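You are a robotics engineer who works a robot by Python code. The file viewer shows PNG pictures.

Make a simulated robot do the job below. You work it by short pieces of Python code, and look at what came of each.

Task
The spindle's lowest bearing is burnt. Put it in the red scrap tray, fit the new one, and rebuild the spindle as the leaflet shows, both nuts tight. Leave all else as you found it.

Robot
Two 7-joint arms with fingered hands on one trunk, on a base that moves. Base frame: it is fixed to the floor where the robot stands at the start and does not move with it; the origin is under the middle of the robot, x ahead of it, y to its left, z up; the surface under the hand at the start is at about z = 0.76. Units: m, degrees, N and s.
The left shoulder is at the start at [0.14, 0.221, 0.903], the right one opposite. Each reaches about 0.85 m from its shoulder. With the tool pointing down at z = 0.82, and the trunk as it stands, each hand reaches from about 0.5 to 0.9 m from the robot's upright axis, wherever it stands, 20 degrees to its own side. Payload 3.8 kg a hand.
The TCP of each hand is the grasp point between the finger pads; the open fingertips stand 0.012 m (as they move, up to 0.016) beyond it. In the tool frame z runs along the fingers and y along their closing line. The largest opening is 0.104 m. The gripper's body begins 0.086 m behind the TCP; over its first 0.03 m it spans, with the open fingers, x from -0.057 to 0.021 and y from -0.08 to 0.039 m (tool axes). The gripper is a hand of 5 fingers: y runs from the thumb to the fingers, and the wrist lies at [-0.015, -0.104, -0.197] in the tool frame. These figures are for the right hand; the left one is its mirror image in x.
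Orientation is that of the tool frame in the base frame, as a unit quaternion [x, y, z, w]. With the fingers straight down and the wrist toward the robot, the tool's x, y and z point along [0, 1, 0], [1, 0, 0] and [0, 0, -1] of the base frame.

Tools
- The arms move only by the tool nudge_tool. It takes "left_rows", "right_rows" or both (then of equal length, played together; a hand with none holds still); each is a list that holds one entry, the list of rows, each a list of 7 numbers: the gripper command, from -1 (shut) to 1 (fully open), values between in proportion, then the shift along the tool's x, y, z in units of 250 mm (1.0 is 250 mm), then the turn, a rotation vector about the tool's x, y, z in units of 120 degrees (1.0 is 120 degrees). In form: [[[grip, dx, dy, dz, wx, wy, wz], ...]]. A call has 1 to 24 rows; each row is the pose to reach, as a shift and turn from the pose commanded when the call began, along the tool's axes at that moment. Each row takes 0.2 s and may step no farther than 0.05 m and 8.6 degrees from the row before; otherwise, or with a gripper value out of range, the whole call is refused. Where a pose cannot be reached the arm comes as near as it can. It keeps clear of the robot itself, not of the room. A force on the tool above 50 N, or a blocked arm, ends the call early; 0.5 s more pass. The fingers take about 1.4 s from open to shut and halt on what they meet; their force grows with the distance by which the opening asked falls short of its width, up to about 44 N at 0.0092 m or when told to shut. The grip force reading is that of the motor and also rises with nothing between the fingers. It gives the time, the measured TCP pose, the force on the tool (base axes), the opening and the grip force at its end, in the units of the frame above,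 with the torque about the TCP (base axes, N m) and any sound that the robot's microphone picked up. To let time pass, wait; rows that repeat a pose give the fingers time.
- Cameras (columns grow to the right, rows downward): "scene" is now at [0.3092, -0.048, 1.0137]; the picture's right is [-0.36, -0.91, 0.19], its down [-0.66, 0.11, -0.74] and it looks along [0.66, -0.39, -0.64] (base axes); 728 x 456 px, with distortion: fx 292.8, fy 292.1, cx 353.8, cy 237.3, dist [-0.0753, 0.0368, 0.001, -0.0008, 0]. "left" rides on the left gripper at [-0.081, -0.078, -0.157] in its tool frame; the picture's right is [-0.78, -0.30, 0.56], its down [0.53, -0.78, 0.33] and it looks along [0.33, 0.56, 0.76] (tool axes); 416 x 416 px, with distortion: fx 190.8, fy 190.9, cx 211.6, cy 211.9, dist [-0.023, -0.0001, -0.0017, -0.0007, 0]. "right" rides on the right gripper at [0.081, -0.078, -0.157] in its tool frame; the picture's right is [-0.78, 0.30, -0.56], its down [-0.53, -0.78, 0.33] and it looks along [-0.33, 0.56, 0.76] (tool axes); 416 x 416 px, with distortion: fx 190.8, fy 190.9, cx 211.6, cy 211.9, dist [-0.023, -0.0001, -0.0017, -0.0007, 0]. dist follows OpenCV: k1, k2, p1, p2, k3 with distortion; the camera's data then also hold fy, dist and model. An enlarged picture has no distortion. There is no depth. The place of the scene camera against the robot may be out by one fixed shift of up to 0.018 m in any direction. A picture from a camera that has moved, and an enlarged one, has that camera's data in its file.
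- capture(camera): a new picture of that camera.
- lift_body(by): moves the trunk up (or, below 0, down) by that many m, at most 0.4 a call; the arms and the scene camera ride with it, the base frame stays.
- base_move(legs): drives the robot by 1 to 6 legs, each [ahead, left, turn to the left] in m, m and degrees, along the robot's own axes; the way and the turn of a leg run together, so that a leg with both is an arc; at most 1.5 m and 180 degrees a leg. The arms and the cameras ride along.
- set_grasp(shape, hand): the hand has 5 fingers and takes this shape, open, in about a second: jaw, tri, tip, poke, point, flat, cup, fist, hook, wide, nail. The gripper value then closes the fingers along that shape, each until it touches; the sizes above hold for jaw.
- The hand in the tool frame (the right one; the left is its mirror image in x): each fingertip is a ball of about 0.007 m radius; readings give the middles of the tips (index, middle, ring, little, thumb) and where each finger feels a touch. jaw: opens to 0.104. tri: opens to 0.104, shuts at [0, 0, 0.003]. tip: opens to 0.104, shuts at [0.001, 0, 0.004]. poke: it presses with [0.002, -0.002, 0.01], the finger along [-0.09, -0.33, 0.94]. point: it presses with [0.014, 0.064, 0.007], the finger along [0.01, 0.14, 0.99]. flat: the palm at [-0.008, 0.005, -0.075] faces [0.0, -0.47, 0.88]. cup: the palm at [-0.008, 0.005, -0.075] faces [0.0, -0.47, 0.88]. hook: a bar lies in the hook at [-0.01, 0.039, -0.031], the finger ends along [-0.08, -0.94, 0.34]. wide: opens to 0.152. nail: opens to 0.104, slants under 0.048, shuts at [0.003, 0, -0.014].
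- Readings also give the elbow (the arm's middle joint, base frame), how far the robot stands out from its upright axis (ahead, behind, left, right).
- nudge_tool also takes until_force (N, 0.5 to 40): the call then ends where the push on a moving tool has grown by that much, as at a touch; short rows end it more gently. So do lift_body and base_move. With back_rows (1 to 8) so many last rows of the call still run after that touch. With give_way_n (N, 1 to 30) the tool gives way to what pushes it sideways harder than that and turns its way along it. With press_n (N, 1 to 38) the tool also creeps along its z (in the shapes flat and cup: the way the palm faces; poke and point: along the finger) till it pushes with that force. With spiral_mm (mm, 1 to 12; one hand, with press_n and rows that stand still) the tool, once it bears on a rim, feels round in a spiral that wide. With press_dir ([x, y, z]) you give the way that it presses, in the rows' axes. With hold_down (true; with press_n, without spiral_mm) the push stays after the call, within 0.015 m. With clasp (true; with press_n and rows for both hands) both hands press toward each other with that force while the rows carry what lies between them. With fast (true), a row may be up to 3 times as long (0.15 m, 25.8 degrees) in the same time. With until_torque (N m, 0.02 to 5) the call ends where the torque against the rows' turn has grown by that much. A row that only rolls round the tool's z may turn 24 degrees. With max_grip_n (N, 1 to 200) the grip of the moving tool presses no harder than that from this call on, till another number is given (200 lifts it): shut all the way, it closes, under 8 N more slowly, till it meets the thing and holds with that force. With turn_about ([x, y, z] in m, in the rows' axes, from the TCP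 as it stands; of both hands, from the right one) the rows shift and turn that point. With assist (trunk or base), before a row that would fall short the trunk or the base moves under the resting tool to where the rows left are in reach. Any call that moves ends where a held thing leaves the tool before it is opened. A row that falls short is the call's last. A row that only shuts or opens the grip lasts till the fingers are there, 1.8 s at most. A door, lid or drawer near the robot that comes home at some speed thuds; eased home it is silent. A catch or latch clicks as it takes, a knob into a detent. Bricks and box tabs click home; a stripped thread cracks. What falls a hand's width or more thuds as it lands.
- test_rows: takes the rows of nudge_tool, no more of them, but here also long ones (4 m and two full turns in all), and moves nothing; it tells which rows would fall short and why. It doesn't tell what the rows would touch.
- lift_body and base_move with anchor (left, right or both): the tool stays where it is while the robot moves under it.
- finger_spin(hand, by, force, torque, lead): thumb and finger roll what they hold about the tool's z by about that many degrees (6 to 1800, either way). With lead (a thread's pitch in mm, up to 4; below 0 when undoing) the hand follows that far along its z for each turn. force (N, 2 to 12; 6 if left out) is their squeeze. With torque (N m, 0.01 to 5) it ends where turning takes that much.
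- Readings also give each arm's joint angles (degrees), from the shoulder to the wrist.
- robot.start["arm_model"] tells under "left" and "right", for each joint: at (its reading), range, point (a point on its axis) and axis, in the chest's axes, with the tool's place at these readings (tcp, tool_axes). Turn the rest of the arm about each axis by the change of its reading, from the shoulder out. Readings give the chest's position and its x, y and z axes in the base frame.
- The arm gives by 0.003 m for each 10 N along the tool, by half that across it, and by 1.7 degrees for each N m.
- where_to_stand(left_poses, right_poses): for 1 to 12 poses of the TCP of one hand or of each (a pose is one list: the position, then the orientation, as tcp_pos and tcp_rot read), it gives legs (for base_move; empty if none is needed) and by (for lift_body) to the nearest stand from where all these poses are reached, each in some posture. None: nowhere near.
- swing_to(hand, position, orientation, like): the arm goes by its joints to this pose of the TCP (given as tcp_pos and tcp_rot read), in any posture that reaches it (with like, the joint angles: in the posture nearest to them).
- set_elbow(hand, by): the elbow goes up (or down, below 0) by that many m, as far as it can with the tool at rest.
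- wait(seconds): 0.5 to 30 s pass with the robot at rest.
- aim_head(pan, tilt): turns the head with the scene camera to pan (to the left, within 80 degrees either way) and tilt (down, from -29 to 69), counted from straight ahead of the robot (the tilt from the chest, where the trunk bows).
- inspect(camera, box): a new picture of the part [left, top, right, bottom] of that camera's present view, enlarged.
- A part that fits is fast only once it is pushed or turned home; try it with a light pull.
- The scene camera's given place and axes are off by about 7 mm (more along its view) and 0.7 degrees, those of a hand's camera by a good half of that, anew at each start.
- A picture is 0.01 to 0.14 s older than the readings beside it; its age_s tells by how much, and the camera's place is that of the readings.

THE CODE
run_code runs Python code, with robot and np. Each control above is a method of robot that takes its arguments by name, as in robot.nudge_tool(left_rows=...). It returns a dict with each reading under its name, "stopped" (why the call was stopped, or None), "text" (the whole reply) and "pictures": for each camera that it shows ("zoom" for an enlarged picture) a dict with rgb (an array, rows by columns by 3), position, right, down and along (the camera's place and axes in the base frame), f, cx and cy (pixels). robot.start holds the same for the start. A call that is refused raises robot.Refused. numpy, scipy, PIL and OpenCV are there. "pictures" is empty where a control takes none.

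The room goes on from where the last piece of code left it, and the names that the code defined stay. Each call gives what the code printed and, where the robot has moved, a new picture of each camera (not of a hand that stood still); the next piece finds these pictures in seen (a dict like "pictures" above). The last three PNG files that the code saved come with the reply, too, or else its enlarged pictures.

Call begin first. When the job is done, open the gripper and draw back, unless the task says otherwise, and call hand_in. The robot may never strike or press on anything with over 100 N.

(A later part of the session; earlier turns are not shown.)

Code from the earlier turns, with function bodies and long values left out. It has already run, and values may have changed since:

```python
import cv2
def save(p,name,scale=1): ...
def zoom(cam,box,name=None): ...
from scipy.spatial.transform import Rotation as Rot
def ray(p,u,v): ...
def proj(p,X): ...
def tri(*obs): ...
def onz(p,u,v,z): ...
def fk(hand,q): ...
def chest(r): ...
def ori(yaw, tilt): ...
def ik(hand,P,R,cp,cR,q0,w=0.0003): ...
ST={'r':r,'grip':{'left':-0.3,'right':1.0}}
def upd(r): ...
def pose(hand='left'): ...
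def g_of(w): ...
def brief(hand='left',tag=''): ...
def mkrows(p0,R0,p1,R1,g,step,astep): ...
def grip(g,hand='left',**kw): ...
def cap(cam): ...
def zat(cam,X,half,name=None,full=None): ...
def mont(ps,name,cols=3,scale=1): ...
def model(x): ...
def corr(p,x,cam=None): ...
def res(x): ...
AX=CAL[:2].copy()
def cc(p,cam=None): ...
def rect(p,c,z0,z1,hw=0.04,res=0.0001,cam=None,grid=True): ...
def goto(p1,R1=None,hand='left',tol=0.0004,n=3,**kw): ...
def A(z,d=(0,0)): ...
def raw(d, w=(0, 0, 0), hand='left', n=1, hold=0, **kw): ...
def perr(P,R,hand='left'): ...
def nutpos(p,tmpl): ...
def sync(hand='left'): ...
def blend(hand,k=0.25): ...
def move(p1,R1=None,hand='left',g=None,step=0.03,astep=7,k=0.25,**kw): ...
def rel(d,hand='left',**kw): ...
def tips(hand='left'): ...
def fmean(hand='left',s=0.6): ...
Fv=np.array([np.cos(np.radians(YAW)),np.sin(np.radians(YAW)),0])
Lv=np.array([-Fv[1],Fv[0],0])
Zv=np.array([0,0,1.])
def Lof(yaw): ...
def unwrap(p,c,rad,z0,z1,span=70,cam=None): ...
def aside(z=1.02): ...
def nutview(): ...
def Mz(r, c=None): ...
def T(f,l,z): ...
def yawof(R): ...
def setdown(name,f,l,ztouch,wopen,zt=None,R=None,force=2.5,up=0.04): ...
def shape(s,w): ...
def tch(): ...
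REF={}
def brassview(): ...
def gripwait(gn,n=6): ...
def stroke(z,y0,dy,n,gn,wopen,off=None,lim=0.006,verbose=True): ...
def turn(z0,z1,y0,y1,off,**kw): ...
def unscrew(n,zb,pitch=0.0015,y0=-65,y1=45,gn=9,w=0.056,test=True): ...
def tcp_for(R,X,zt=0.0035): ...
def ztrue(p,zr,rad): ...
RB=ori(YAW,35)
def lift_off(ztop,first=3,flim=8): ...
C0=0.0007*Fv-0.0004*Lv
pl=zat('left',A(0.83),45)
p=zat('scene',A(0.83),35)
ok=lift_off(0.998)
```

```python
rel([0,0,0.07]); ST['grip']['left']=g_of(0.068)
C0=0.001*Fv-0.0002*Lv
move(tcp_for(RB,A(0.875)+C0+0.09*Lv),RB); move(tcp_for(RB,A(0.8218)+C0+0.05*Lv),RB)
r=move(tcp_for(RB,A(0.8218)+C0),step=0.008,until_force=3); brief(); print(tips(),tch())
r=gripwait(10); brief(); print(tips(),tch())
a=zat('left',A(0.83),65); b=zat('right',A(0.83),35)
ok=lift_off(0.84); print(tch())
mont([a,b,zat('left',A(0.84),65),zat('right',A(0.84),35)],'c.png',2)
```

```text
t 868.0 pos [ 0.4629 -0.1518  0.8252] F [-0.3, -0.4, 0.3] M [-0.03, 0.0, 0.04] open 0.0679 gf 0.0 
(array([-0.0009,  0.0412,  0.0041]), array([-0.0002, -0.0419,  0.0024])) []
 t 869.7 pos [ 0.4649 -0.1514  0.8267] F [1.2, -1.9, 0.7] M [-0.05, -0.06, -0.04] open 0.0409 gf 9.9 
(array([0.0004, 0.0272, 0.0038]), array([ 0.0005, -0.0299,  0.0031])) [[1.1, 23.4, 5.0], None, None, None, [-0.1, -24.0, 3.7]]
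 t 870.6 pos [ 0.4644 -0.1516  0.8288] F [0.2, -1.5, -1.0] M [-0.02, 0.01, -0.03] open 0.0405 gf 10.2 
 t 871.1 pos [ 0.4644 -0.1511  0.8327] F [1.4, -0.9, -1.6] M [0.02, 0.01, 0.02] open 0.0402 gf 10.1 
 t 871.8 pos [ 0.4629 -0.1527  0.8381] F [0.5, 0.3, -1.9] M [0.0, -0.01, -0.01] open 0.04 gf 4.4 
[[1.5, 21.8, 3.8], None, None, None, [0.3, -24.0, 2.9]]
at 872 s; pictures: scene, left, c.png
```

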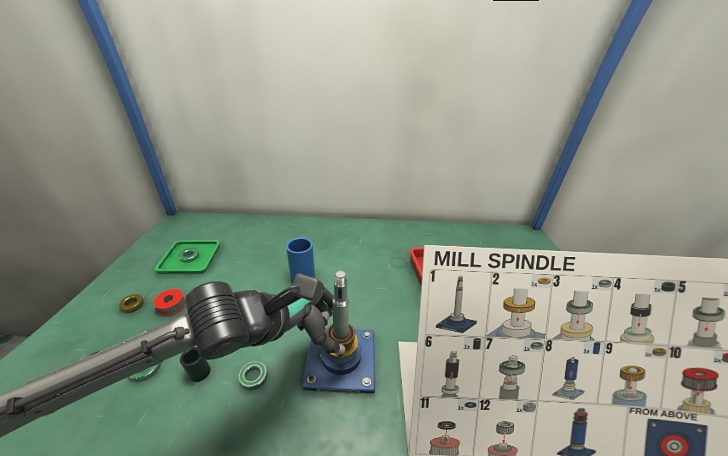

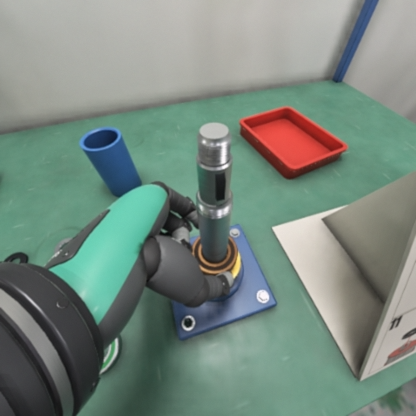

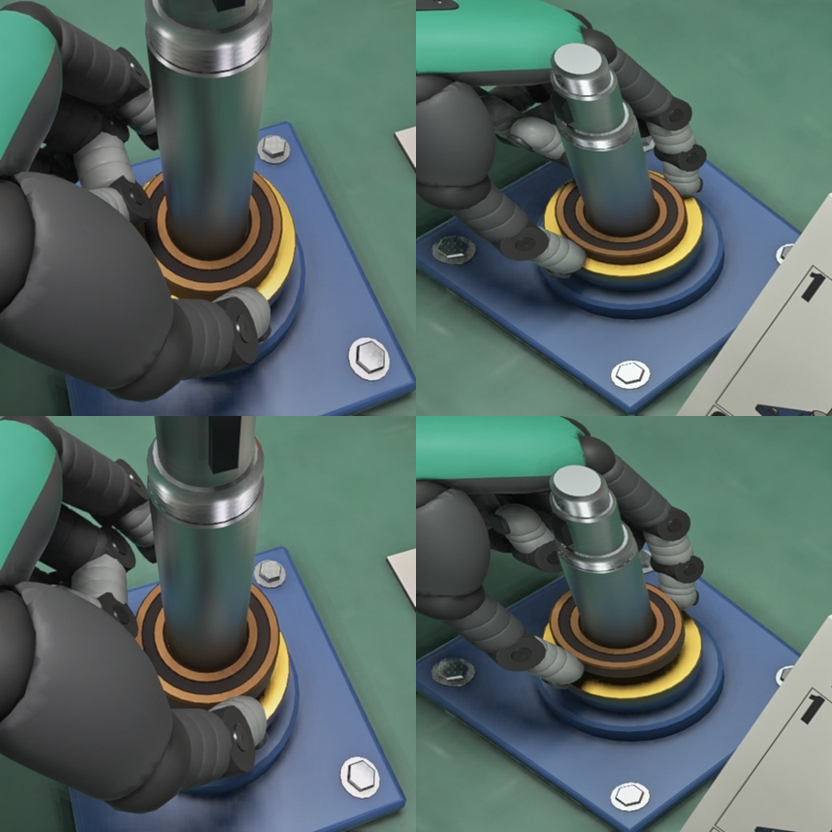

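```python
upd(robot.wait(seconds=0.6)); brief(); print(ST['r']['left_fingertips'],tch())
Lr1=cap('left')
ok=lift_off(0.998,first=1); print(tips(),tch()); upd(robot.wait(seconds=0.5))
REF['burnt']=(zat('left',pose()[0],55),pose(),tips(),tch())
Lr2=cap('left'); Rr2=cap('right')
save(Lr1,'a.png',2); save(Lr2,'b.png',2); save(Rr2,'c.png',2)
```

```text
t 872.4 pos [ 0.463  -0.1527  0.838 ] F [1.1, -0.7, -0.5] M [0.01, 0.0, 0.01] open 0.0393 gf 4.0 
[[0.0015, 0.026, 0.0035], [0.0079, -0.0012, -0.0587], [0.0251, -0.0053, -0.064], [0.0364, -0.0056, -0.0688], [0.0003, -0.0299, 0.0037]] [[0.4, 22.2, 3.9], None, None, None, [-0.8, -24.1, 2.8]]
 t 873.1 pos [ 0.4644 -0.1518  0.8438] F [0.5, -0.8, -1.2] M [-0.01, 0.0, 0.04] open 0.041 gf 6.3 
 t 874.4 pos [ 0.4642 -0.1526  0.8637] F [1.9, -0.6, -1.0] M [0.02, -0.02, -0.01] open 0.0404 gf 6.2 
 t 875.7 pos [ 0.4637 -0.1515  0.882 ] F [0.9, 0.1, -1.0] M [-0.03, -0.01, -0.02] open 0.039 gf 7.4 
 t 876.8 pos [ 0.464  -0.153   0.9028] F [2.1, -2.0, -2.1] M [0.01, -0.04, 0.0] open 0.0398 gf 9.9 
 t 878.0 pos [ 0.4645 -0.1514  0.9246] F [0.3, -1.3, -2.6] M [0.0, -0.04, -0.01] open 0.0402 gf 10.1 
 t 879.3 pos [ 0.4632 -0.1509  0.9442] F [0.6, -0.8, -1.3] M [-0.02, 0.0, 0.01] open 0.0395 gf 10.2 
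 t 880.5 pos [ 0.463  -0.1513  0.965 ] F [0.2, 0.2, -0.2] M [-0.01, -0.01, -0.05] open 0.0379 gf 9.9 
 t 881.7 pos [ 0.4636 -0.1506  0.986 ] F [0.1, -0.1, -1.0] M [-0.01, 0.0, -0.01] open 0.0385 gf 9.9 
 t 882.9 pos [ 0.4617 -0.1506  0.9971] F [-0.1, -0.2, -1.5] M [-0.01, 0.02, -0.02] open 0.0388 gf 9.7 
(array([-0.0007,  0.0257,  0.0043]), array([ 0.0004, -0.0297,  0.0032])) [[0.9, 21.3, 4.4], None, None, None, [-1.4, -25.1, 3.6]]
at 883 s; pictures: scene, left, a.png, b.png, c.png
```

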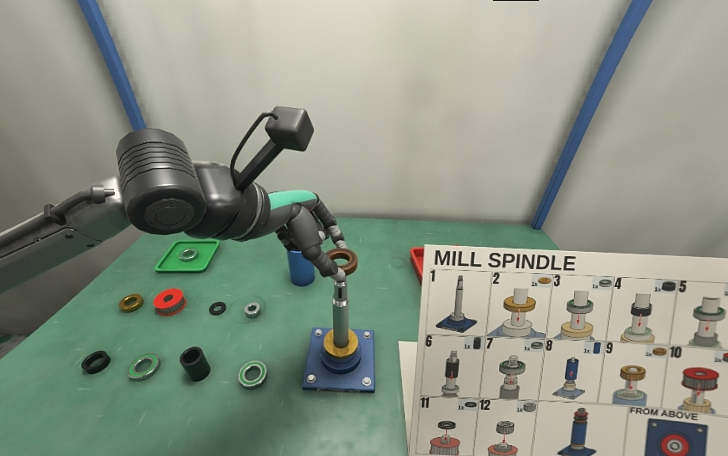

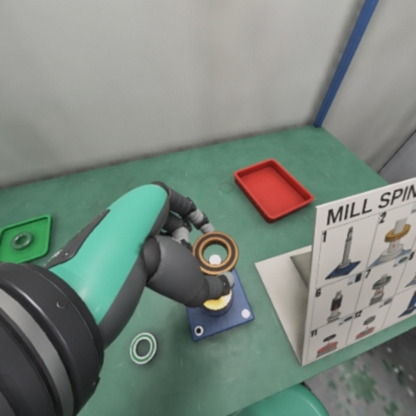

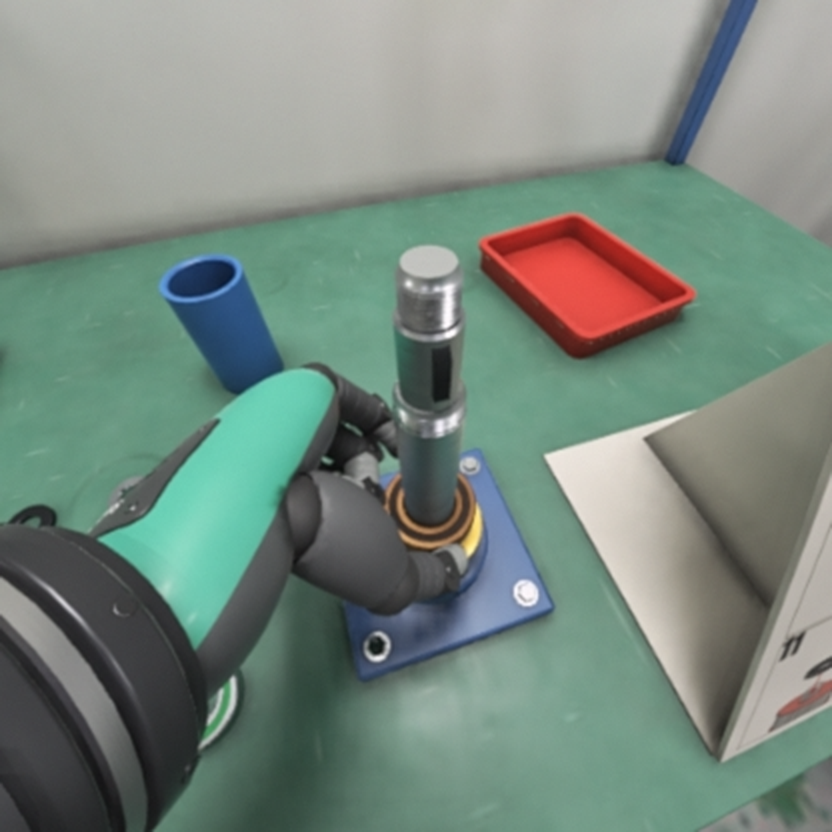

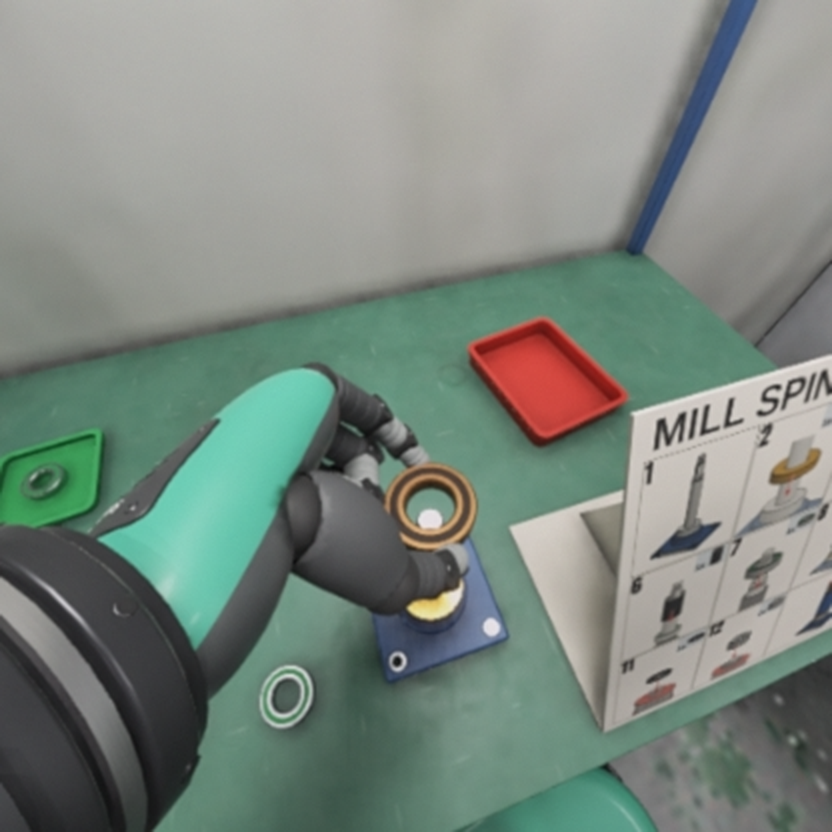

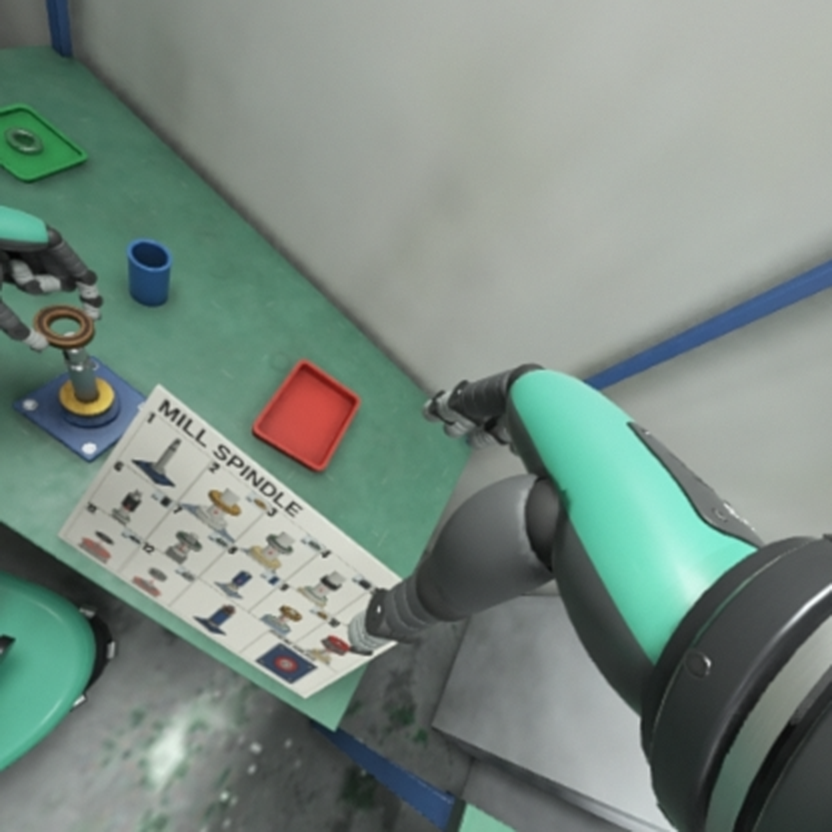

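```python
def fl(X): d=np.array(X)-A(0); return np.array([d@Fv,d@Lv,X[2]])
cs=[]
for a,b,c in zip([(481,243),(578,214),(696,294),(585,340)],[(469,346),(546,318),(628,397),(539,441)],[(303,359),(361,398),(320,472),(253,430)]):
    X,e=tri((cc(Lr1,'left'),a[0]/2,a[1]/2),(cc(Lr2,'left'),b[0]/2,b[1]/2),(cc(Rr2,'right'),c[0]/2,c[1]/2)); cs.append(X); print(X,fl(X),e)
RED=np.mean(cs,0); print(RED,fl(RED))
LTL,e=tri((cc(Lr2,'left'),632/2,413/2),(cc(Rr2,'right'),159/2,385/2)); print('leaflet TL',LTL,fl(LTL),e)
LBL,e=tri((cc(Lr2,'left'),605/2,730/2),(cc(Rr2,'right'),58/2,537/2)); print('leaflet BL',LBL,fl(LBL),e)
print('foot',fl(onz(cc(Lr2,'left'),510/2,527/2,0.762)))
LTR=np.array([0.2576,-0.636,1.03])
def segd(a,b,c,d):
    s=np.linspace(0,1,40)[:,None]; P=a+s*(b-a); Q=c+s*(d-c); return np.linalg.norm(P[:,None]-Q[None],axis=2).min()
r=ST['r']; cp,cR=chest(r); q0=np.array(r['left_joint angles']); print(q0,cp,r['robot x, y, heading'],r['trunk travel left (down, up)'])
for dh,fw in [(0,0),(-15,0),(-25,0),(-35,0),(-25,0.04)]:
  Rz=Rot.from_euler('z',dh,degrees=True).as_matrix(); sh=fw*Fv
  for yaw,tilt in [(-22,35),(-22,10),(0,35),(-40,35)]:
    P=np.r_[RED[:2],0.78]; R=ori(yaw,tilt)
    q,e=ik('left',P,R,Rz@cp+sh,Rz@cR,q0); pts=Rz@cp+sh+fk('left',q)[2]@(Rz@cR).T
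    wr=P+R@np.array([0.015,-0.104,-0.197]); cam=P+R@np.array([-0.081,-0.078,-0.157])
    print(dh,fw,yaw,tilt,q.round(0),round(e,3),'elb',fl(pts[3]).round(2),'wr',fl(wr).round(2),'cam',fl(cam).round(2),'d leaf %.3f'%segd(pts[3],wr,LTL,LTR),'d shaft %.3f'%segd(pts[3],wr,A(0.8),A(0.967)))
```

```text
[ 0.6831 -0.4124  0.7875] [ 0.3023 -0.1582  0.7875] [0.0024, 0.0019, 0.0033]
[ 0.6523 -0.5477  0.7885] [ 0.3244 -0.2952  0.7885] [0.0023, 0.0026, 0.0047]
[ 0.4768 -0.5057  0.7879] [ 0.1459 -0.322   0.7879] [0.0013, 0.0011, 0.0014]
[ 0.5103 -0.3716  0.7821] [ 0.1268 -0.1852  0.7821] [0.0016, 0.0028, 0.0014]
[ 0.5806 -0.4593  0.7865] [ 0.2248 -0.2401  0.7865]
leaflet TL [ 0.4245 -0.2534  1.024 ] [ 0.0029 -0.1077  1.024 ] [0.0009, 0.0009]
leaflet BL [ 0.2841 -0.1973  0.7683] [-0.1482 -0.1082  0.7683] [0.0003, 0.0003]
foot [ 0.0416 -0.1089  0.762 ]
[ 77.4  37.2 -60.2 118.5  58.6 -67.8  76.6] [ 0.0216 -0.0049  1.1238] [0.0005, -0.0029, -11.7] [-0.197, 0.259]
0 0 -22 35 [ 78. -23. -90.  25.  59. -21.  65.] 0.061 elb [-0.2   0.1   1.02] wr [ 0.12 -0.11  0.93] cam [ 0.15 -0.22  0.96] d leaf 0.089 d shaft 0.030
0 0 -22 10 [ 80. -23. -90.  32.  41. -36.  69.] 0.086 elb [-0.2   0.1   1.03] wr [ 0.12 -0.19  0.97] cam [ 0.15 -0.29  0.95] d leaf 0.037 d shaft 0.069
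0 0 0 35 [ 77. -23. -90.  31.  28. -32. 108.] 0.06 elb [-0.21  0.1   1.01] wr [ 0.08 -0.16  0.93] cam [ 0.14 -0.25  0.96] d leaf 0.071 d shaft 0.066
0 0 -40 35 [ 79. -23. -90.  21.  97. -21.  18.] 0.077 elb [-0.2   0.1   1.03] wr [ 0.16 -0.09  0.93] cam [ 0.16 -0.19  0.96] d leaf 0.108 d shaft 0.010
-15 0 -22 35 [ 79. -18. -72.  12.  65. -25.  45.] 0.008 elb [-0.16  0.05  1.03] wr [ 0.12 -0.11  0.93] cam [ 0.15 -0.22  0.96] d leaf 0.078 d shaft 0.042
-15 0 -22 10 [ 84. -23. -86.  12.  50. -40.  59.] 0.031 elb [-0.17  0.02  1.05] wr [ 0.12 -0.19  0.97] cam [ 0.15 -0.29  0.95] d leaf 0.023 d shaft 0.096
-15 0 0 35 [ 78. -22. -77.  14.  28. -35.  98.] 0.002 elb [-0.17  0.03  1.03] wr [ 0.08 -0.16  0.93] cam [ 0.14 -0.25  0.96] d leaf 0.060 d shaft 0.083
-15 0 -40 35 [ 79. -15. -61.  11.  84. -30.   6.] 0.028 elb [-0.15  0.06  1.03] wr [ 0.16 -0.09  0.93] cam [ 0.16 -0.19  0.96] d leaf 0.099 d shaft 0.020
-25 0 -22 35 [ 72.   9. -68.  46.  43. -35.  70.] 0.0 elb [-0.11  0.11  0.99] wr [ 0.12 -0.11  0.93] cam [ 0.15 -0.22  0.96] d leaf 0.108 d shaft 0.003
-25 0 -22 10 [ 83. -12. -75.  16.  43. -48.  58.] 0.001 elb [-0.13  0.01  1.04] wr [ 0.12 -0.19  0.97] cam [ 0.15 -0.29  0.95] d leaf 0.021 d shaft 0.090
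-25 0 0 35 [ 69.   4. -65.  50.  14. -51. 105.] 0.0 elb [-0.12  0.09  0.98] wr [ 0.08 -0.16  0.93] cam [ 0.14 -0.25  0.96] d leaf 0.083 d shaft 0.038
-25 0 -40 35 [ 76.   1. -60.  23.  82. -35.  12.] 0.0 elb [-0.11  0.07  1.01] wr [ 0.16 -0.09  0.93] cam [ 0.16 -0.19  0.96] d leaf 0.114 d shaft 0.014
-35 0 -22 35 [ 60.  24. -52.  64.  32. -43.  74.] 0.0 elb [-0.09  0.14  0.95] wr [ 0.12 -0.11  0.93] cam [ 0.15 -0.22  0.96] d leaf 0.121 d shaft 0.018
-35 0 -22 10 [ 76.  15. -69.  51.  33. -61.  71.] 0.0 elb [-0.07  0.07  1.01] wr [ 0.12 -0.19  0.97] cam [ 0.15 -0.29  0.95] d leaf 0.059 d shaft 0.034
-35 0 0 35 [ 56.  15. -45.  67.   4. -59. 100.] 0.0 elb [-0.11  0.1   0.93] wr [ 0.08 -0.16  0.93] cam [ 0.14 -0.25  0.96] d leaf 0.097 d shaft 0.031
-35 0 -40 35 [ 65.  23. -53.  53.  64. -38.  33.] 0.0 elb [-0.08  0.13  0.97] wr [ 0.16 -0.09  0.93] cam [ 0.16 -0.19  0.96] d leaf 0.143 d shaft 0.041
-25 0.04 -22 35 [ 66.  14. -64.  62.  32. -42.  79.] 0.0 elb [-0.08  0.14  0.96] wr [ 0.12 -0.11  0.93] cam [ 0.15 -0.22  0.96] d leaf 0.122 d shaft 0.026
-25 0.04 -22 10 [ 79.   1. -77.  47.  35. -60.  73.] 0.0 elb [-0.07  0.07  1.02] wr [ 0.12 -0.19  0.97] cam [ 0.15 -0.29  0.95] d leaf 0.058 d shaft 0.038
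-25 0.04 0 35 [ 62.   7. -61.  64.   7. -59. 106.] 0.0 elb [-0.1   0.11  0.95] wr [ 0.08 -0.16  0.93] cam [ 0.14 -0.25  0.96] d leaf 0.094 d shaft 0.019
-25 0.04 -40 35 [ 70.  13. -65.  51.  66. -36.  37.] 0.0 elb [-0.07  0.14  0.98] wr [ 0.16 -0.09  0.93] cam [ 0.16 -0.19  0.96] d leaf 0.146 d shaft 0.050
at 883 s; pictures: none, as the robot has not moved
```

```python
TZ=np.array([0.9228,1.089,1.1207,1.1514,1.30]); TX=np.array([0.1035,0.0325,0.0215,0.011,0.0]); TP=np.array([27.6,12.7,10.2,8.2,2])
def chest_at(bf,bl,hd,z):
    b=T(bf,bl,0); Rz=Rot.from_euler('z',hd,degrees=True).as_matrix()
    return b+Rz@np.array([np.interp(z,TZ,TX),0,z]), Rz@Rot.from_euler('y',np.interp(z,TZ,TP),degrees=True).as_matrix()
print('base now',fl(np.array([0.0005,-0.0029,0])))
SLV=T(0.21,0.11,0.86)
def clear(pts,P,R):
    wr=P+R@np.array([0.015,-0.104,-0.197]); el=pts[3]; sh=pts[1]
    obs=[(LTL,LTR,0.003),(LTL,LBL,0.003),(A(0.8),A(0.967),0.012),(SLV-0.1*Zv,SLV,0.03)]
    return [min(segd(el,wr,a,b)-0.04,segd(sh,el,a,b)-0.055,segd(wr,P,a,b)-0.05)-rr for a,b,rr in obs]
out=[]
import itertools
for (bf,bl,hd,z,yaw) in itertools.product([-0.47],[-0.03,0.1,0.2],[-50,-65,-80],[0.95,1.05,1.15],[-30,-45,-60]):
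    cp_,cR_=chest_at(bf,bl,hd,z); P=T(0.255,-0.225,0.78); R=ori(yaw,35)
    if np.linalg.norm(cp_+cR_@np.array([0.0396,0.2211,0])-(P+R@np.array([0.015,-0.104,-0.197])))>0.6: continue
    q,e=ik('left',P,R,cp_,cR_,np.array([70,20,-55,55,60,-40,30.])); pts=cp_+fk('left',q)[2]@cR_.T
    if e<0.002: out.append((round(min(clear(pts,P,R)),3),bf,bl,hd,z,yaw,q.round(0),np.round(clear(pts,P,R),3),fl(pts[3]).round(2),fl(pts[1]).round(2)))
for o in sorted(out,key=lambda o:-o[0])[:14]: print(o)
```

```text
base now [-0.484  -0.0342  0.    ]
(np.float64(0.059), -0.47, 0.1, -80, 1.05, -30, array([ 38.,  60., -17.,  91.,  41., -52.,  78.]), array([0.138, 0.138, 0.059, 0.07 ]), array([0.02, 0.21, 0.91]), array([-0.24,  0.14,  1.04]))
(np.float64(0.059), -0.47, 0.2, -80, 1.05, -30, array([ 60.,  45., -32.,  73.,  34., -54.,  76.]), array([0.138, 0.138, 0.059, 0.068]), array([0.02, 0.2 , 0.9 ]), array([-0.24,  0.24,  1.04]))
(np.float64(0.058), -0.47, -0.03, -65, 0.95, -30, array([ 71.,  79., -41., 107.,  63., -52.,  78.]), array([0.138, 0.138, 0.058, 0.068]), array([0.02, 0.2 , 0.9 ]), array([-0.23,  0.04,  0.93]))
(np.float64(0.058), -0.47, -0.03, -65, 1.05, -45, array([ 48.,  59., -28.,  86.,  71., -46.,  39.]), array([0.161, 0.16 , 0.058, 0.067]), array([-0.01,  0.18,  0.92]), array([-0.26,  0.07,  1.04]))
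(np.float64(0.057), -0.47, 0.1, -50, 0.95, -30, array([ 97.,  26., -61.,  74.,  47., -60.,  76.]), array([0.138, 0.138, 0.063, 0.057]), array([0.03, 0.2 , 0.86]), array([-0.25,  0.24,  0.93]))
(np.float64(0.057), -0.47, 0.1, -65, 1.05, -45, array([ 69.,  41., -45.,  68.,  61., -47.,  46.]), array([0.168, 0.168, 0.073, 0.057]), array([0.01, 0.19, 0.92]), array([-0.26,  0.2 ,  1.04]))
(np.float64(0.056), -0.47, -0.03, -50, 0.95, -30, array([ 90.,  50., -57.,  95.,  56., -58.,  74.]), array([0.138, 0.138, 0.056, 0.065]), array([0.02, 0.2 , 0.86]), array([-0.25,  0.11,  0.93]))
(np.float64(0.054), -0.47, -0.03, -65, 1.05, -60, array([ 52.,  51., -22.,  73.,  83., -58.,  10.]), array([0.175, 0.172, 0.055, 0.054]), array([-0.01,  0.14,  0.9 ]), array([-0.26,  0.07,  1.04]))
(np.float64(0.052), -0.47, 0.1, -80, 1.05, -45, array([ 43.,  65., -24.,  83.,  65., -43.,  52.]), array([0.171, 0.171, 0.085, 0.052]), array([0.03, 0.21, 0.93]), array([-0.24,  0.14,  1.04]))
(np.float64(0.051), -0.47, 0.1, -65, 1.05, -30, array([ 66.,  40., -43.,  76.,  39., -52.,  73.]), array([0.138, 0.138, 0.051, 0.076]), array([0. , 0.2, 0.9]), array([-0.26,  0.2 ,  1.04]))
(np.float64(0.051), -0.47, 0.1, -80, 0.95, -30, array([ 56.,  83., -27., 104.,  58., -54.,  87.]), array([0.138, 0.138, 0.077, 0.051]), array([0.05, 0.22, 0.9 ]), array([-0.21,  0.11,  0.93]))
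(np.float64(0.05), -0.47, 0.2, -50, 0.95, -30, array([107.,   5., -70.,  44.,  52., -51.,  74.]), array([0.138, 0.138, 0.05 , 0.077]), array([0. , 0.2, 0.9]), array([-0.25,  0.34,  0.93]))
(np.float64(0.049), -0.47, -0.03, -80, 0.95, -45, array([ -2.,  62.,  49., 105.,  77., -64.,  40.]), array([0.172, 0.096, 0.049, 0.059]), array([-0.01,  0.15,  0.82]), array([-0.21, -0.02,  0.93]))
(np.float64(0.049), -0.47, -0.03, -80, 1.05, -60, array([ 12.,  59.,  21.,  83.,  86., -59.,   9.]), array([0.171, 0.141, 0.049, 0.057]), array([-0.01,  0.13,  0.89]), array([-0.24,  0.01,  1.04]))
at 883 s; pictures: none, as the robot has not moved
```

```python
def armclear():
    r=ST['r']; cp,cR=chest(r); pts=cp+fk('left',r['left_joint angles'])[2]@cR.T; P,R=pose()
    c=np.round(clear(pts,P,R),3); print('  clear',c,'tcp',fl(P).round(3),'elbow',fl(np.array(r['left_elbow'])).round(2),'q',r['left_joint angles'],r['robot x, y, heading']); return c
rel([0,0,0.08]); move(T(0.12,0.02,1.09),ori(-35,35)); brief(); armclear()
for i in range(2):
    r=upd(robot.base_move(legs=[[0,0,-25]],anchor='left')); print(r['stopped']); sync(); brief(); armclear()
    if r['stopped']: break
r=upd(robot.aim_head(pan=30,tilt=25))
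```

```text
t 885.9 pos [ 0.5812 -0.1794  1.0898] F [-0.2, 0.5, -1.2] M [0.02, -0.02, 0.0] open 0.0388 gf 10.1 
  clear [0.132 0.132 0.111 0.183] tcp [0.121 0.02  1.09 ] elbow [-0.2   0.33  1.09] q [91.7, 20.2, -54.0, 75.4, 81.9, -70.9, 37.9] [0.0005, -0.0029, -11.7]
None
 t 889.8 pos [ 0.5824 -0.1739  1.0887] F [0.0, -1.0, -1.6] M [0.0, 0.0, 0.01] open 0.0388 gf 9.5 
  clear [0.135 0.135 0.11  0.18 ] tcp [0.12  0.025 1.089] elbow [-0.16  0.37  1.08] q [78.4, 61.9, -42.0, 102.5, 85.7, -70.8, 49.2] [0.0016, -0.0002, -36.5]
None
 t 893.9 pos [ 0.5815 -0.1756  1.0884] F [0.1, -0.6, -0.4] M [0.01, -0.01, -0.01] open 0.0389 gf 10.6 
  clear [0.134 0.134 0.11  0.181] tcp [0.119 0.023 1.088] elbow [-0.21  0.37  1.19] q [73.1, 120.2, -50.5, 117.7, 116.3, -48.8, 40.2] [0.0001, -0.0021, -61.6]
at 895 s; pictures: scene, right, left
```

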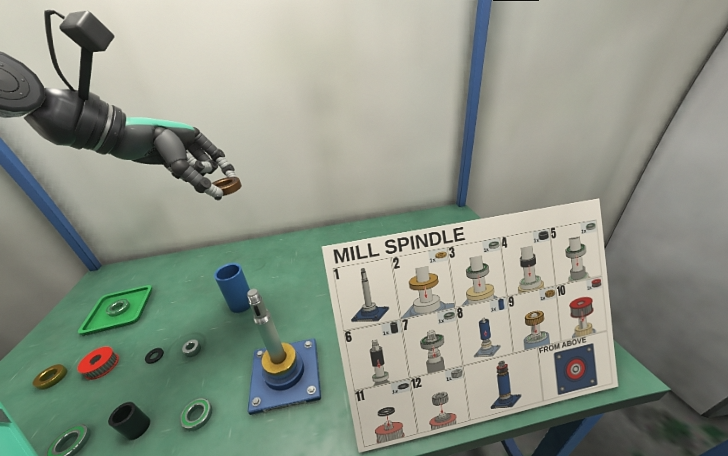

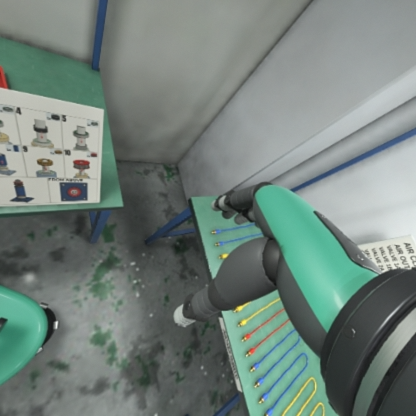

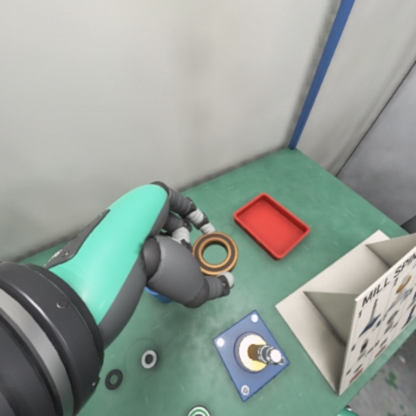

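```python
zoom('scene',[320,190,630,455],'b.png')
RT_=ori(-45,35)
for f,l,z in [(0.2,-0.1,1.07),(0.25,-0.23,1.03),(0.25,-0.23,0.95),(0.25,-0.23,0.89),(0.25,-0.23,0.84)]:
    r=move(T(f,l,z),RT_); brief(); c=armclear()
    if r['stopped'] or c.min()<0.04: break
zat('left',T(0.235,-0.235,0.78),100,'a.png')
```

```text
t 896.8 pos [ 0.609  -0.3212  1.0721] F [-0.5, -1.3, -1.6] M [-0.01, -0.01, 0.02] open 0.0389 gf 10.3 
  clear [0.149 0.149 0.182 0.22 ] tcp [ 0.199 -0.101  1.072] elbow [-0.06  0.27  1.1 ] q [66.5, 79.7, -34.4, 94.7, 93.6, -64.3, 40.1] [0.0001, -0.0021, -61.6]
 t 898.4 pos [ 0.6088 -0.4592  1.0304] F [-0.3, 0.5, -0.7] M [-0.01, 0.02, 0.02] open 0.0384 gf 10.3 
  clear [0.155 0.155 0.108 0.219] tcp [ 0.251 -0.229  1.03 ] elbow [-0.01  0.15  1.07] q [79.0, 52.1, -43.5, 72.9, 75.5, -64.8, 39.7] [0.0001, -0.002, -61.6]
 t 899.5 pos [ 0.6092 -0.4614  0.9519] F [-0.6, 0.7, -1.7] M [-0.03, -0.02, -0.03] open 0.0384 gf 10.1 
  clear [0.133 0.133 0.081 0.18 ] tcp [ 0.252 -0.231  0.952] elbow [-0.02  0.16  1.04] q [69.4, 52.8, -43.3, 74.0, 75.0, -56.0, 38.0] [0.0001, -0.0021, -61.6]
 t 900.7 pos [ 0.607  -0.4608  0.8888] F [-0.7, 0.0, -0.6] M [0.03, 0.0, -0.02] open 0.0384 gf 10.4 
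  clear [0.123 0.123 0.058 0.148] tcp [ 0.25  -0.232  0.889] elbow [-0.03  0.16  1.02] q [63.6, 52.4, -45.0, 72.7, 75.5, -48.5, 35.8] [0.0001, -0.0021, -61.6]
 t 901.7 pos [ 0.6087 -0.4598  0.8395] F [-0.5, 0.5, -1.2] M [-0.03, -0.02, -0.01] open 0.039 gf 9.9 
  clear [0.124 0.124 0.041 0.122] tcp [ 0.251 -0.23   0.84 ] elbow [-0.03  0.16  1.  ] q [59.3, 50.2, -45.0, 69.2, 76.0, -43.4, 32.1] [0.0001, -0.0021, -61.6]
at 902 s; pictures: scene, left, b.png, a.png
```

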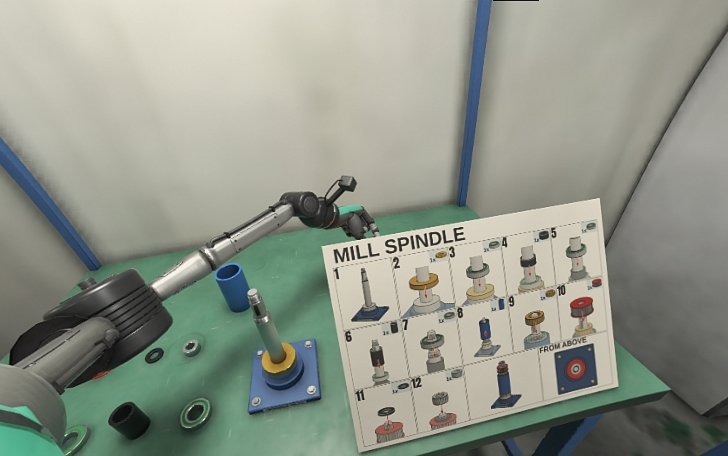

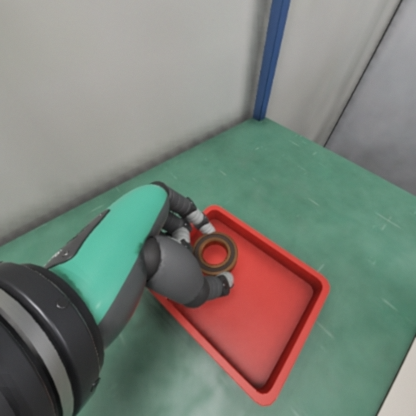

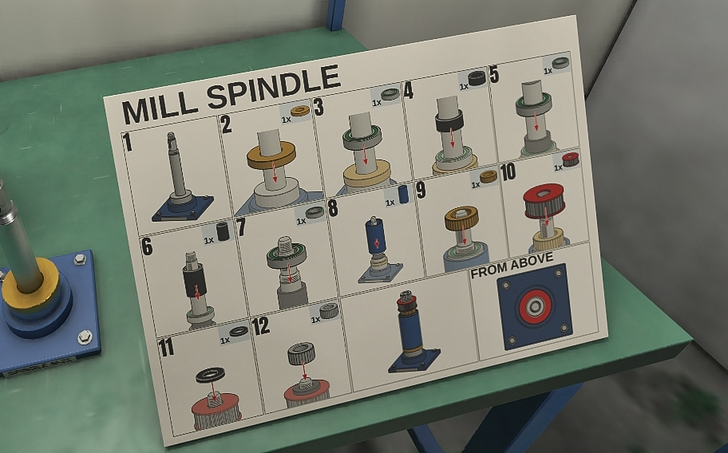

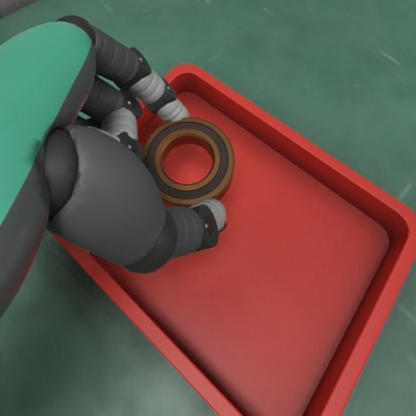

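```python
r=upd(robot.set_elbow(hand='left',by=-0.04)); print(r['stopped']); blend('left'); armclear()
r=move(T(0.255,-0.248,0.81),ori(-45,28)); brief(); c=armclear()
if c.min()>0.025:
    r=move(T(0.255,-0.248,0.768),step=0.003,until_force=2.5); brief(); armclear(); print(tch())
zat('left',T(0.25,-0.245,0.78),70,'a.png')
```

```text
None
  clear [0.117 0.117 0.02  0.12 ] tcp [ 0.251 -0.23   0.84 ] elbow [-0.05  0.13  0.96] q [50.5, 41.3, -24.1, 69.2, 63.8, -52.5, 27.6] [0.0001, -0.0021, -61.6]
 t 903.6 pos [ 0.6049 -0.4775  0.8098] F [0.1, 0.1, -0.7] M [0.0, 0.0, 0.0] open 0.0389 gf 9.6 
  clear [ 0.096  0.096 -0.003  0.135] tcp [ 0.254 -0.248  0.81 ] elbow [-0.05  0.1   0.96] q [54.4, 37.4, -29.5, 64.3, 55.3, -51.8, 28.7] [0.0001, -0.0021, -61.6]
at 904 s; pictures: scene, left, a.png
```

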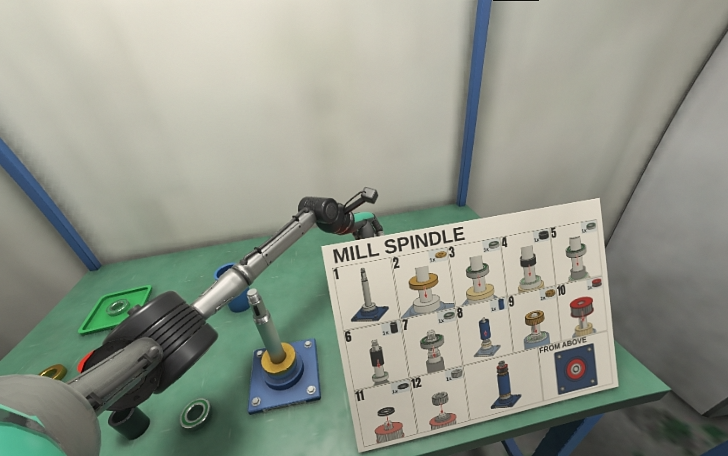

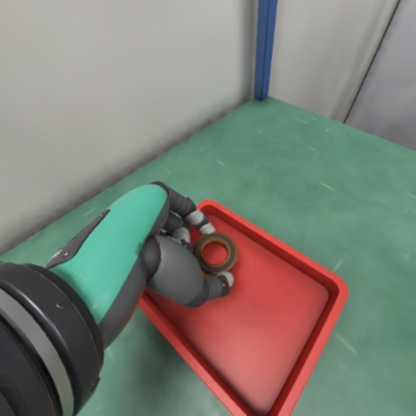

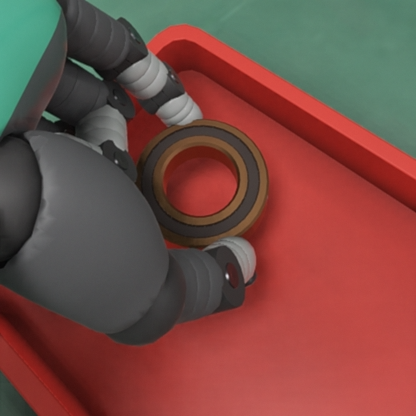

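```python
r=upd(robot.set_elbow(hand='left',by=0.06)); print(r['stopped']); blend('left'); c=armclear()
if c.min()<0.045: r=upd(robot.set_elbow(hand='left',by=0.05)); print(r['stopped']); blend('left'); c=armclear()
if c.min()>0.028:
    r=move(T(0.255,-0.245,0.768),ori(-48,28),step=0.003,until_force=2.5); brief(); armclear(); print(tch())
zat('left',T(0.25,-0.245,0.78),70,'a.png')
```

```text
None
  clear [0.103 0.103 0.029 0.137] tcp [ 0.255 -0.246  0.81 ] elbow [-0.03  0.13  1.02] q [69.1, 47.8, -62.1, 64.0, 73.2, -39.5, 36.7] [0.0001, -0.002, -61.6]
None
  clear [0.104 0.104 0.051 0.148] tcp [ 0.254 -0.247  0.81 ] elbow [-0.01  0.13  1.07] q [87.1, 50.3, -93.8, 64.0, 89.5, -28.8, 39.7] [0.0001, -0.002, -61.6]
stopped: stopped in row 13 (left hand): the force on the tool changed by as much as was asked; the commanded pose now lies on the row's line, as far along as the tool got
 t 909.5 pos [ 0.6052 -0.4769  0.7769] F [0.2, -0.2, -0.3] M [0.0, 0.03, -0.01] open 0.039 gf 10.5 STOP stopped in row 13 (left hand): the force on the tool changed by as much as was asked; the commanded pose now lies on the row's line, as far along as the tool got
  clear [0.107 0.107 0.034 0.13 ] tcp [ 0.254 -0.247  0.777] elbow [-0.01  0.12  1.05] q [81.4, 47.6, -89.7, 58.2, 96.6, -27.4, 27.7] [0.0001, -0.0021, -61.6]
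[[1.6, 21.6, 3.7], None, None, None, [-0.7, -23.6, 2.9]]
at 910 s; pictures: scene, left, a.png
```

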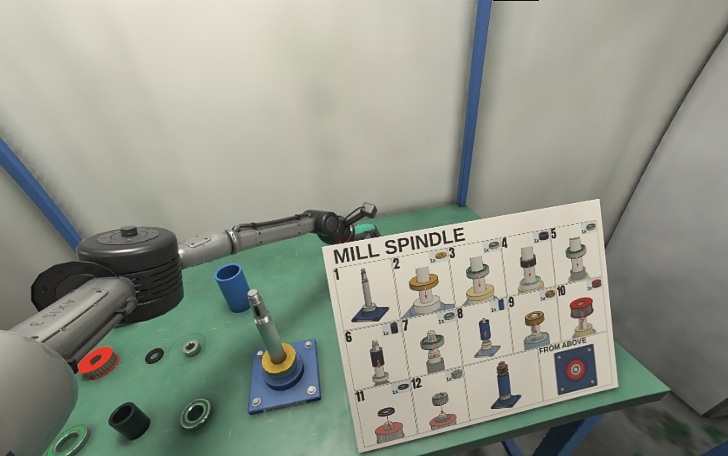

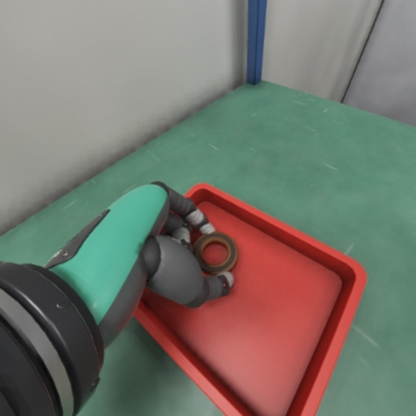

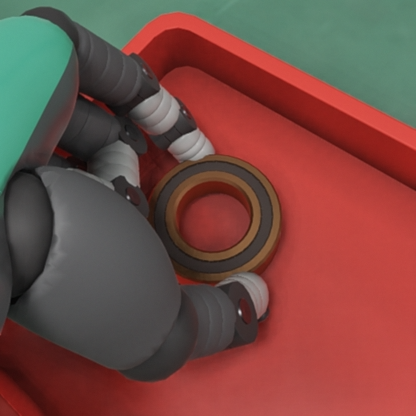

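```python
grip(g_of(0.062)); brief()
r=rel([0,0,0.06],step=0.01); brief(); armclear(); zat('left',T(0.25,-0.245,0.78),80,'a.png')
for f,l,z in [(0.25,-0.23,0.95),(0.25,-0.22,1.04),(0.2,-0.1,1.08),(0.12,0.02,1.09)]:
    r=move(T(f,l,z),ori(-40,35)); c=armclear()
    if r['stopped']: break
else:
    for i in range(2):
        r=upd(robot.base_move(legs=[[0,0,25]],anchor='left')); print(r['stopped']); sync(); brief(); armclear()
        if r['stopped']: break
    r=upd(robot.aim_head(pan=-2,tilt=28))
```

```text
t 911.0 pos [ 0.605  -0.4769  0.7766] F [0.2, 0.7, 0.0] M [0.01, 0.01, 0.03] open 0.0663 gf 0.1 
 t 912.8 pos [ 0.6063 -0.4754  0.836 ] F [0.5, -0.4, -0.5] M [-0.01, 0.01, 0.0] open 0.0644 gf 0.1 
  clear [0.11  0.11  0.063 0.156] tcp [ 0.255 -0.245  0.836] elbow [-0.01  0.14  1.07] q [86.9, 51.8, -88.7, 64.8, 92.3, -33.3, 33.5] [0.0001, -0.0021, -61.6]
  clear [0.14  0.14  0.118 0.207] tcp [ 0.249 -0.228  0.948] elbow [-0.01  0.18  1.11] q [96.7, 62.0, -87.7, 79.2, 86.5, -39.8, 51.9] [0.0001, -0.0021, -61.6]
  clear [0.183 0.183 0.165 0.261] tcp [ 0.251 -0.219  1.039] elbow [-0.02  0.19  1.13] q [106.0, 62.1, -85.3, 77.9, 90.1, -50.9, 49.9] [0.0001, -0.002, -61.6]
  clear [0.153 0.153 0.186 0.226] tcp [ 0.2   -0.099  1.083] elbow [-0.07  0.28  1.13] q [108.0, 84.3, -78.9, 97.3, 94.9, -59.3, 47.3] [0.0001, -0.0021, -61.6]
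  clear [0.129 0.129 0.108 0.184] tcp [0.118 0.018 1.089] elbow [-0.17  0.36  1.11] q [110.7, 110.3, -75.3, 115.2, 105.4, -64.8, 39.6] [0.0001, -0.0021, -61.6]
None
 t 922.4 pos [ 0.5804 -0.1743  1.0895] F [0.4, -0.1, 0.0] M [0.01, 0.0, -0.05] open 0.0644 gf 0.0 
  clear [0.134 0.134 0.11  0.182] tcp [0.118 0.024 1.09 ] elbow [-0.17  0.38  1.13] q [103.6, 67.2, -73.8, 99.6, 100.7, -60.2, 41.7] [-0.0004, -0.0007, -36.0]
None
 t 926.4 pos [ 0.5806 -0.1752  1.0888] F [0.5, 0.4, 0.1] M [-0.02, 0.04, 0.03] open 0.0644 gf 0.1 
  clear [0.133 0.133 0.109 0.181] tcp [0.118 0.023 1.089] elbow [-0.21  0.34  1.15] q [104.5, 24.1, -74.8, 71.8, 103.0, -60.4, 30.3] [-0.0024, 0.0008, -11.5]
at 928 s; pictures: scene, right, left, a.png
```

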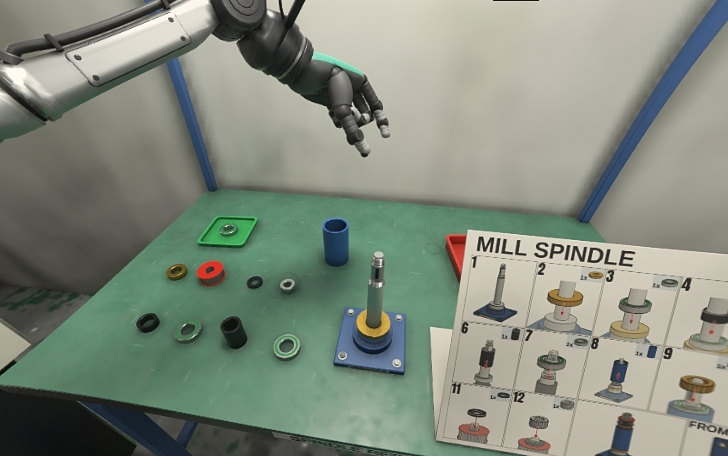

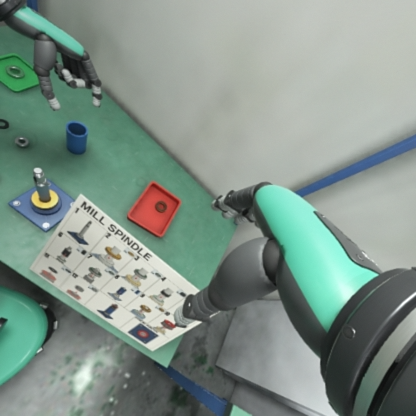

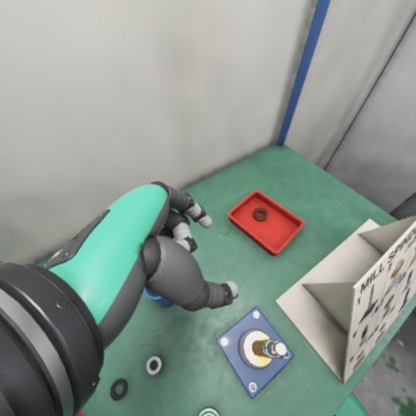

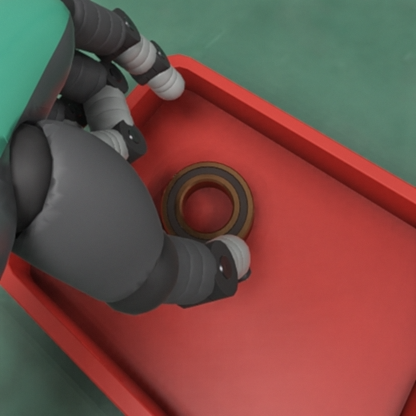

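```python
from scipy.ndimage import map_coordinates, gaussian_filter
from scipy.optimize import minimize
def topview(p,c,z,hw=0.035,res=0.0001,cam=None):
    q=cc(p,cam); s=np.arange(-hw,hw,res); U,Vv=np.meshgrid(s,s)
    X=(np.r_[c[:2],z]-U[...,None]*Lv-Vv[...,None]*Fv).reshape(-1,3)
    uv=proj(q,X).reshape(*U.shape,2).astype(np.float32)
    return cv2.remap(np.asarray(p['rgb']),uv[...,0],uv[...,1],cv2.INTER_CUBIC)
def findring(p,c,z,radii,rng=0.006,hw=0.035,cam=None,sig=2.0):
    res=0.0001; im=topview(p,c,z,hw,res,cam); g=[gaussian_filter(im[...,k].astype(float),sig) for k in range(3)]
    GX=np.stack([np.gradient(a,axis=1) for a in g]); GY=np.stack([np.gradient(a,axis=0) for a in g])
    th=np.linspace(0,2*np.pi,120,endpoint=False); cs,sn=np.cos(th),np.sin(th); n=im.shape[0]; c0=hw/res
    def score(x,y,s=1.0,order=0):
        t=0
        for rad in radii:
            xs=x+s*rad/res*cs; ys=y+s*rad/res*sn
            if order==0:
                xi=np.clip(np.round(xs).astype(int),0,n-1); yi=np.clip(np.round(ys).astype(int),0,n-1); gr=GX[:,yi,xi]*cs+GY[:,yi,xi]*sn
            else:
                gr=np.stack([map_coordinates(GX[k],[ys,xs],order=1)*cs+map_coordinates(GY[k],[ys,xs],order=1)*sn for k in range(3)])
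            t+=np.sqrt(np.linalg.norm(gr,axis=0)+1e-6).mean()
        return t/len(radii)
    o=np.arange(-rng/res,rng/res+1,2.0); best=max((score(c0+a,c0+b),a,b) for a in o for b in o)
    s=minimize(lambda v:-score(c0+v[0],c0+v[1],1+v[2]*0.005,1),[best[1],best[2],0],method='Nelder-Mead',options={'initial_simplex':np.array([best[1],best[2],0])+np.vstack([np.zeros(3),np.eye(3)*2]),'xatol':0.1})
    a,b,sc=s.x; X=np.r_[c[:2],z]-a*res*Lv-b*res*Fv; sc=1+sc*0.005
    v=im.copy()
    for rad in radii:
        for t in th[::3]: cv2.circle(v,(int(round(c0+a+sc*rad/res*np.cos(t))),int(round(c0+b+sc*rad/res*np.sin(t)))),2,(255,0,255),-1)
    cv2.drawMarker(v,(int(c0),int(c0)),(0,255,255),cv2.MARKER_CROSS,30,1)
    return X,sc,-s.fun,cv2.resize(v,(416,416),interpolation=cv2.INTER_AREA)
def dfl(X,Y): d=np.array(X)-np.array(Y); return np.array([d@Fv,d@Lv])*1000
upd(robot.wait(seconds=0.7)); ims=[]
for cam in ['scene','left','right']:
    p=zat(cam,A(0.967),35); X,sc,q,v=findring(p,A(0),0.967,[0.0065],hw=0.015,rng=0.004); print(cam,dfl(X,A(0)),sc,q); ims.append(v)
Ps=zat('scene',T(0.24,0.39,0.775),35); Pr=zat('right',T(0.24,0.39,0.775),35)
for p in [Ps,Pr]:
    X,sc,q,v=findring(p,T(0.25,0.39,0),0.776,[0.0163,0.0203],hw=0.06,rng=0.03,sig=4); print(fl(X),sc,q); ims.append(v)
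mont(ims,'a.png')
```

```text
scene [ 0.4696 -1.1632] 0.9958019941595032 5.054742191786579
left [ 1.4231 -0.5188] 1.0063814536952345 6.739750470718357
right [0.3524 0.1129] 1.0034085372665562 5.260385013715864
[0.2574 0.4075 0.776 ] 0.9911583295344328 2.2121962476455534
[0.2601 0.4078 0.776 ] 0.9934857337369045 1.925961797665555
at 928 s; pictures: scene, a.png
```

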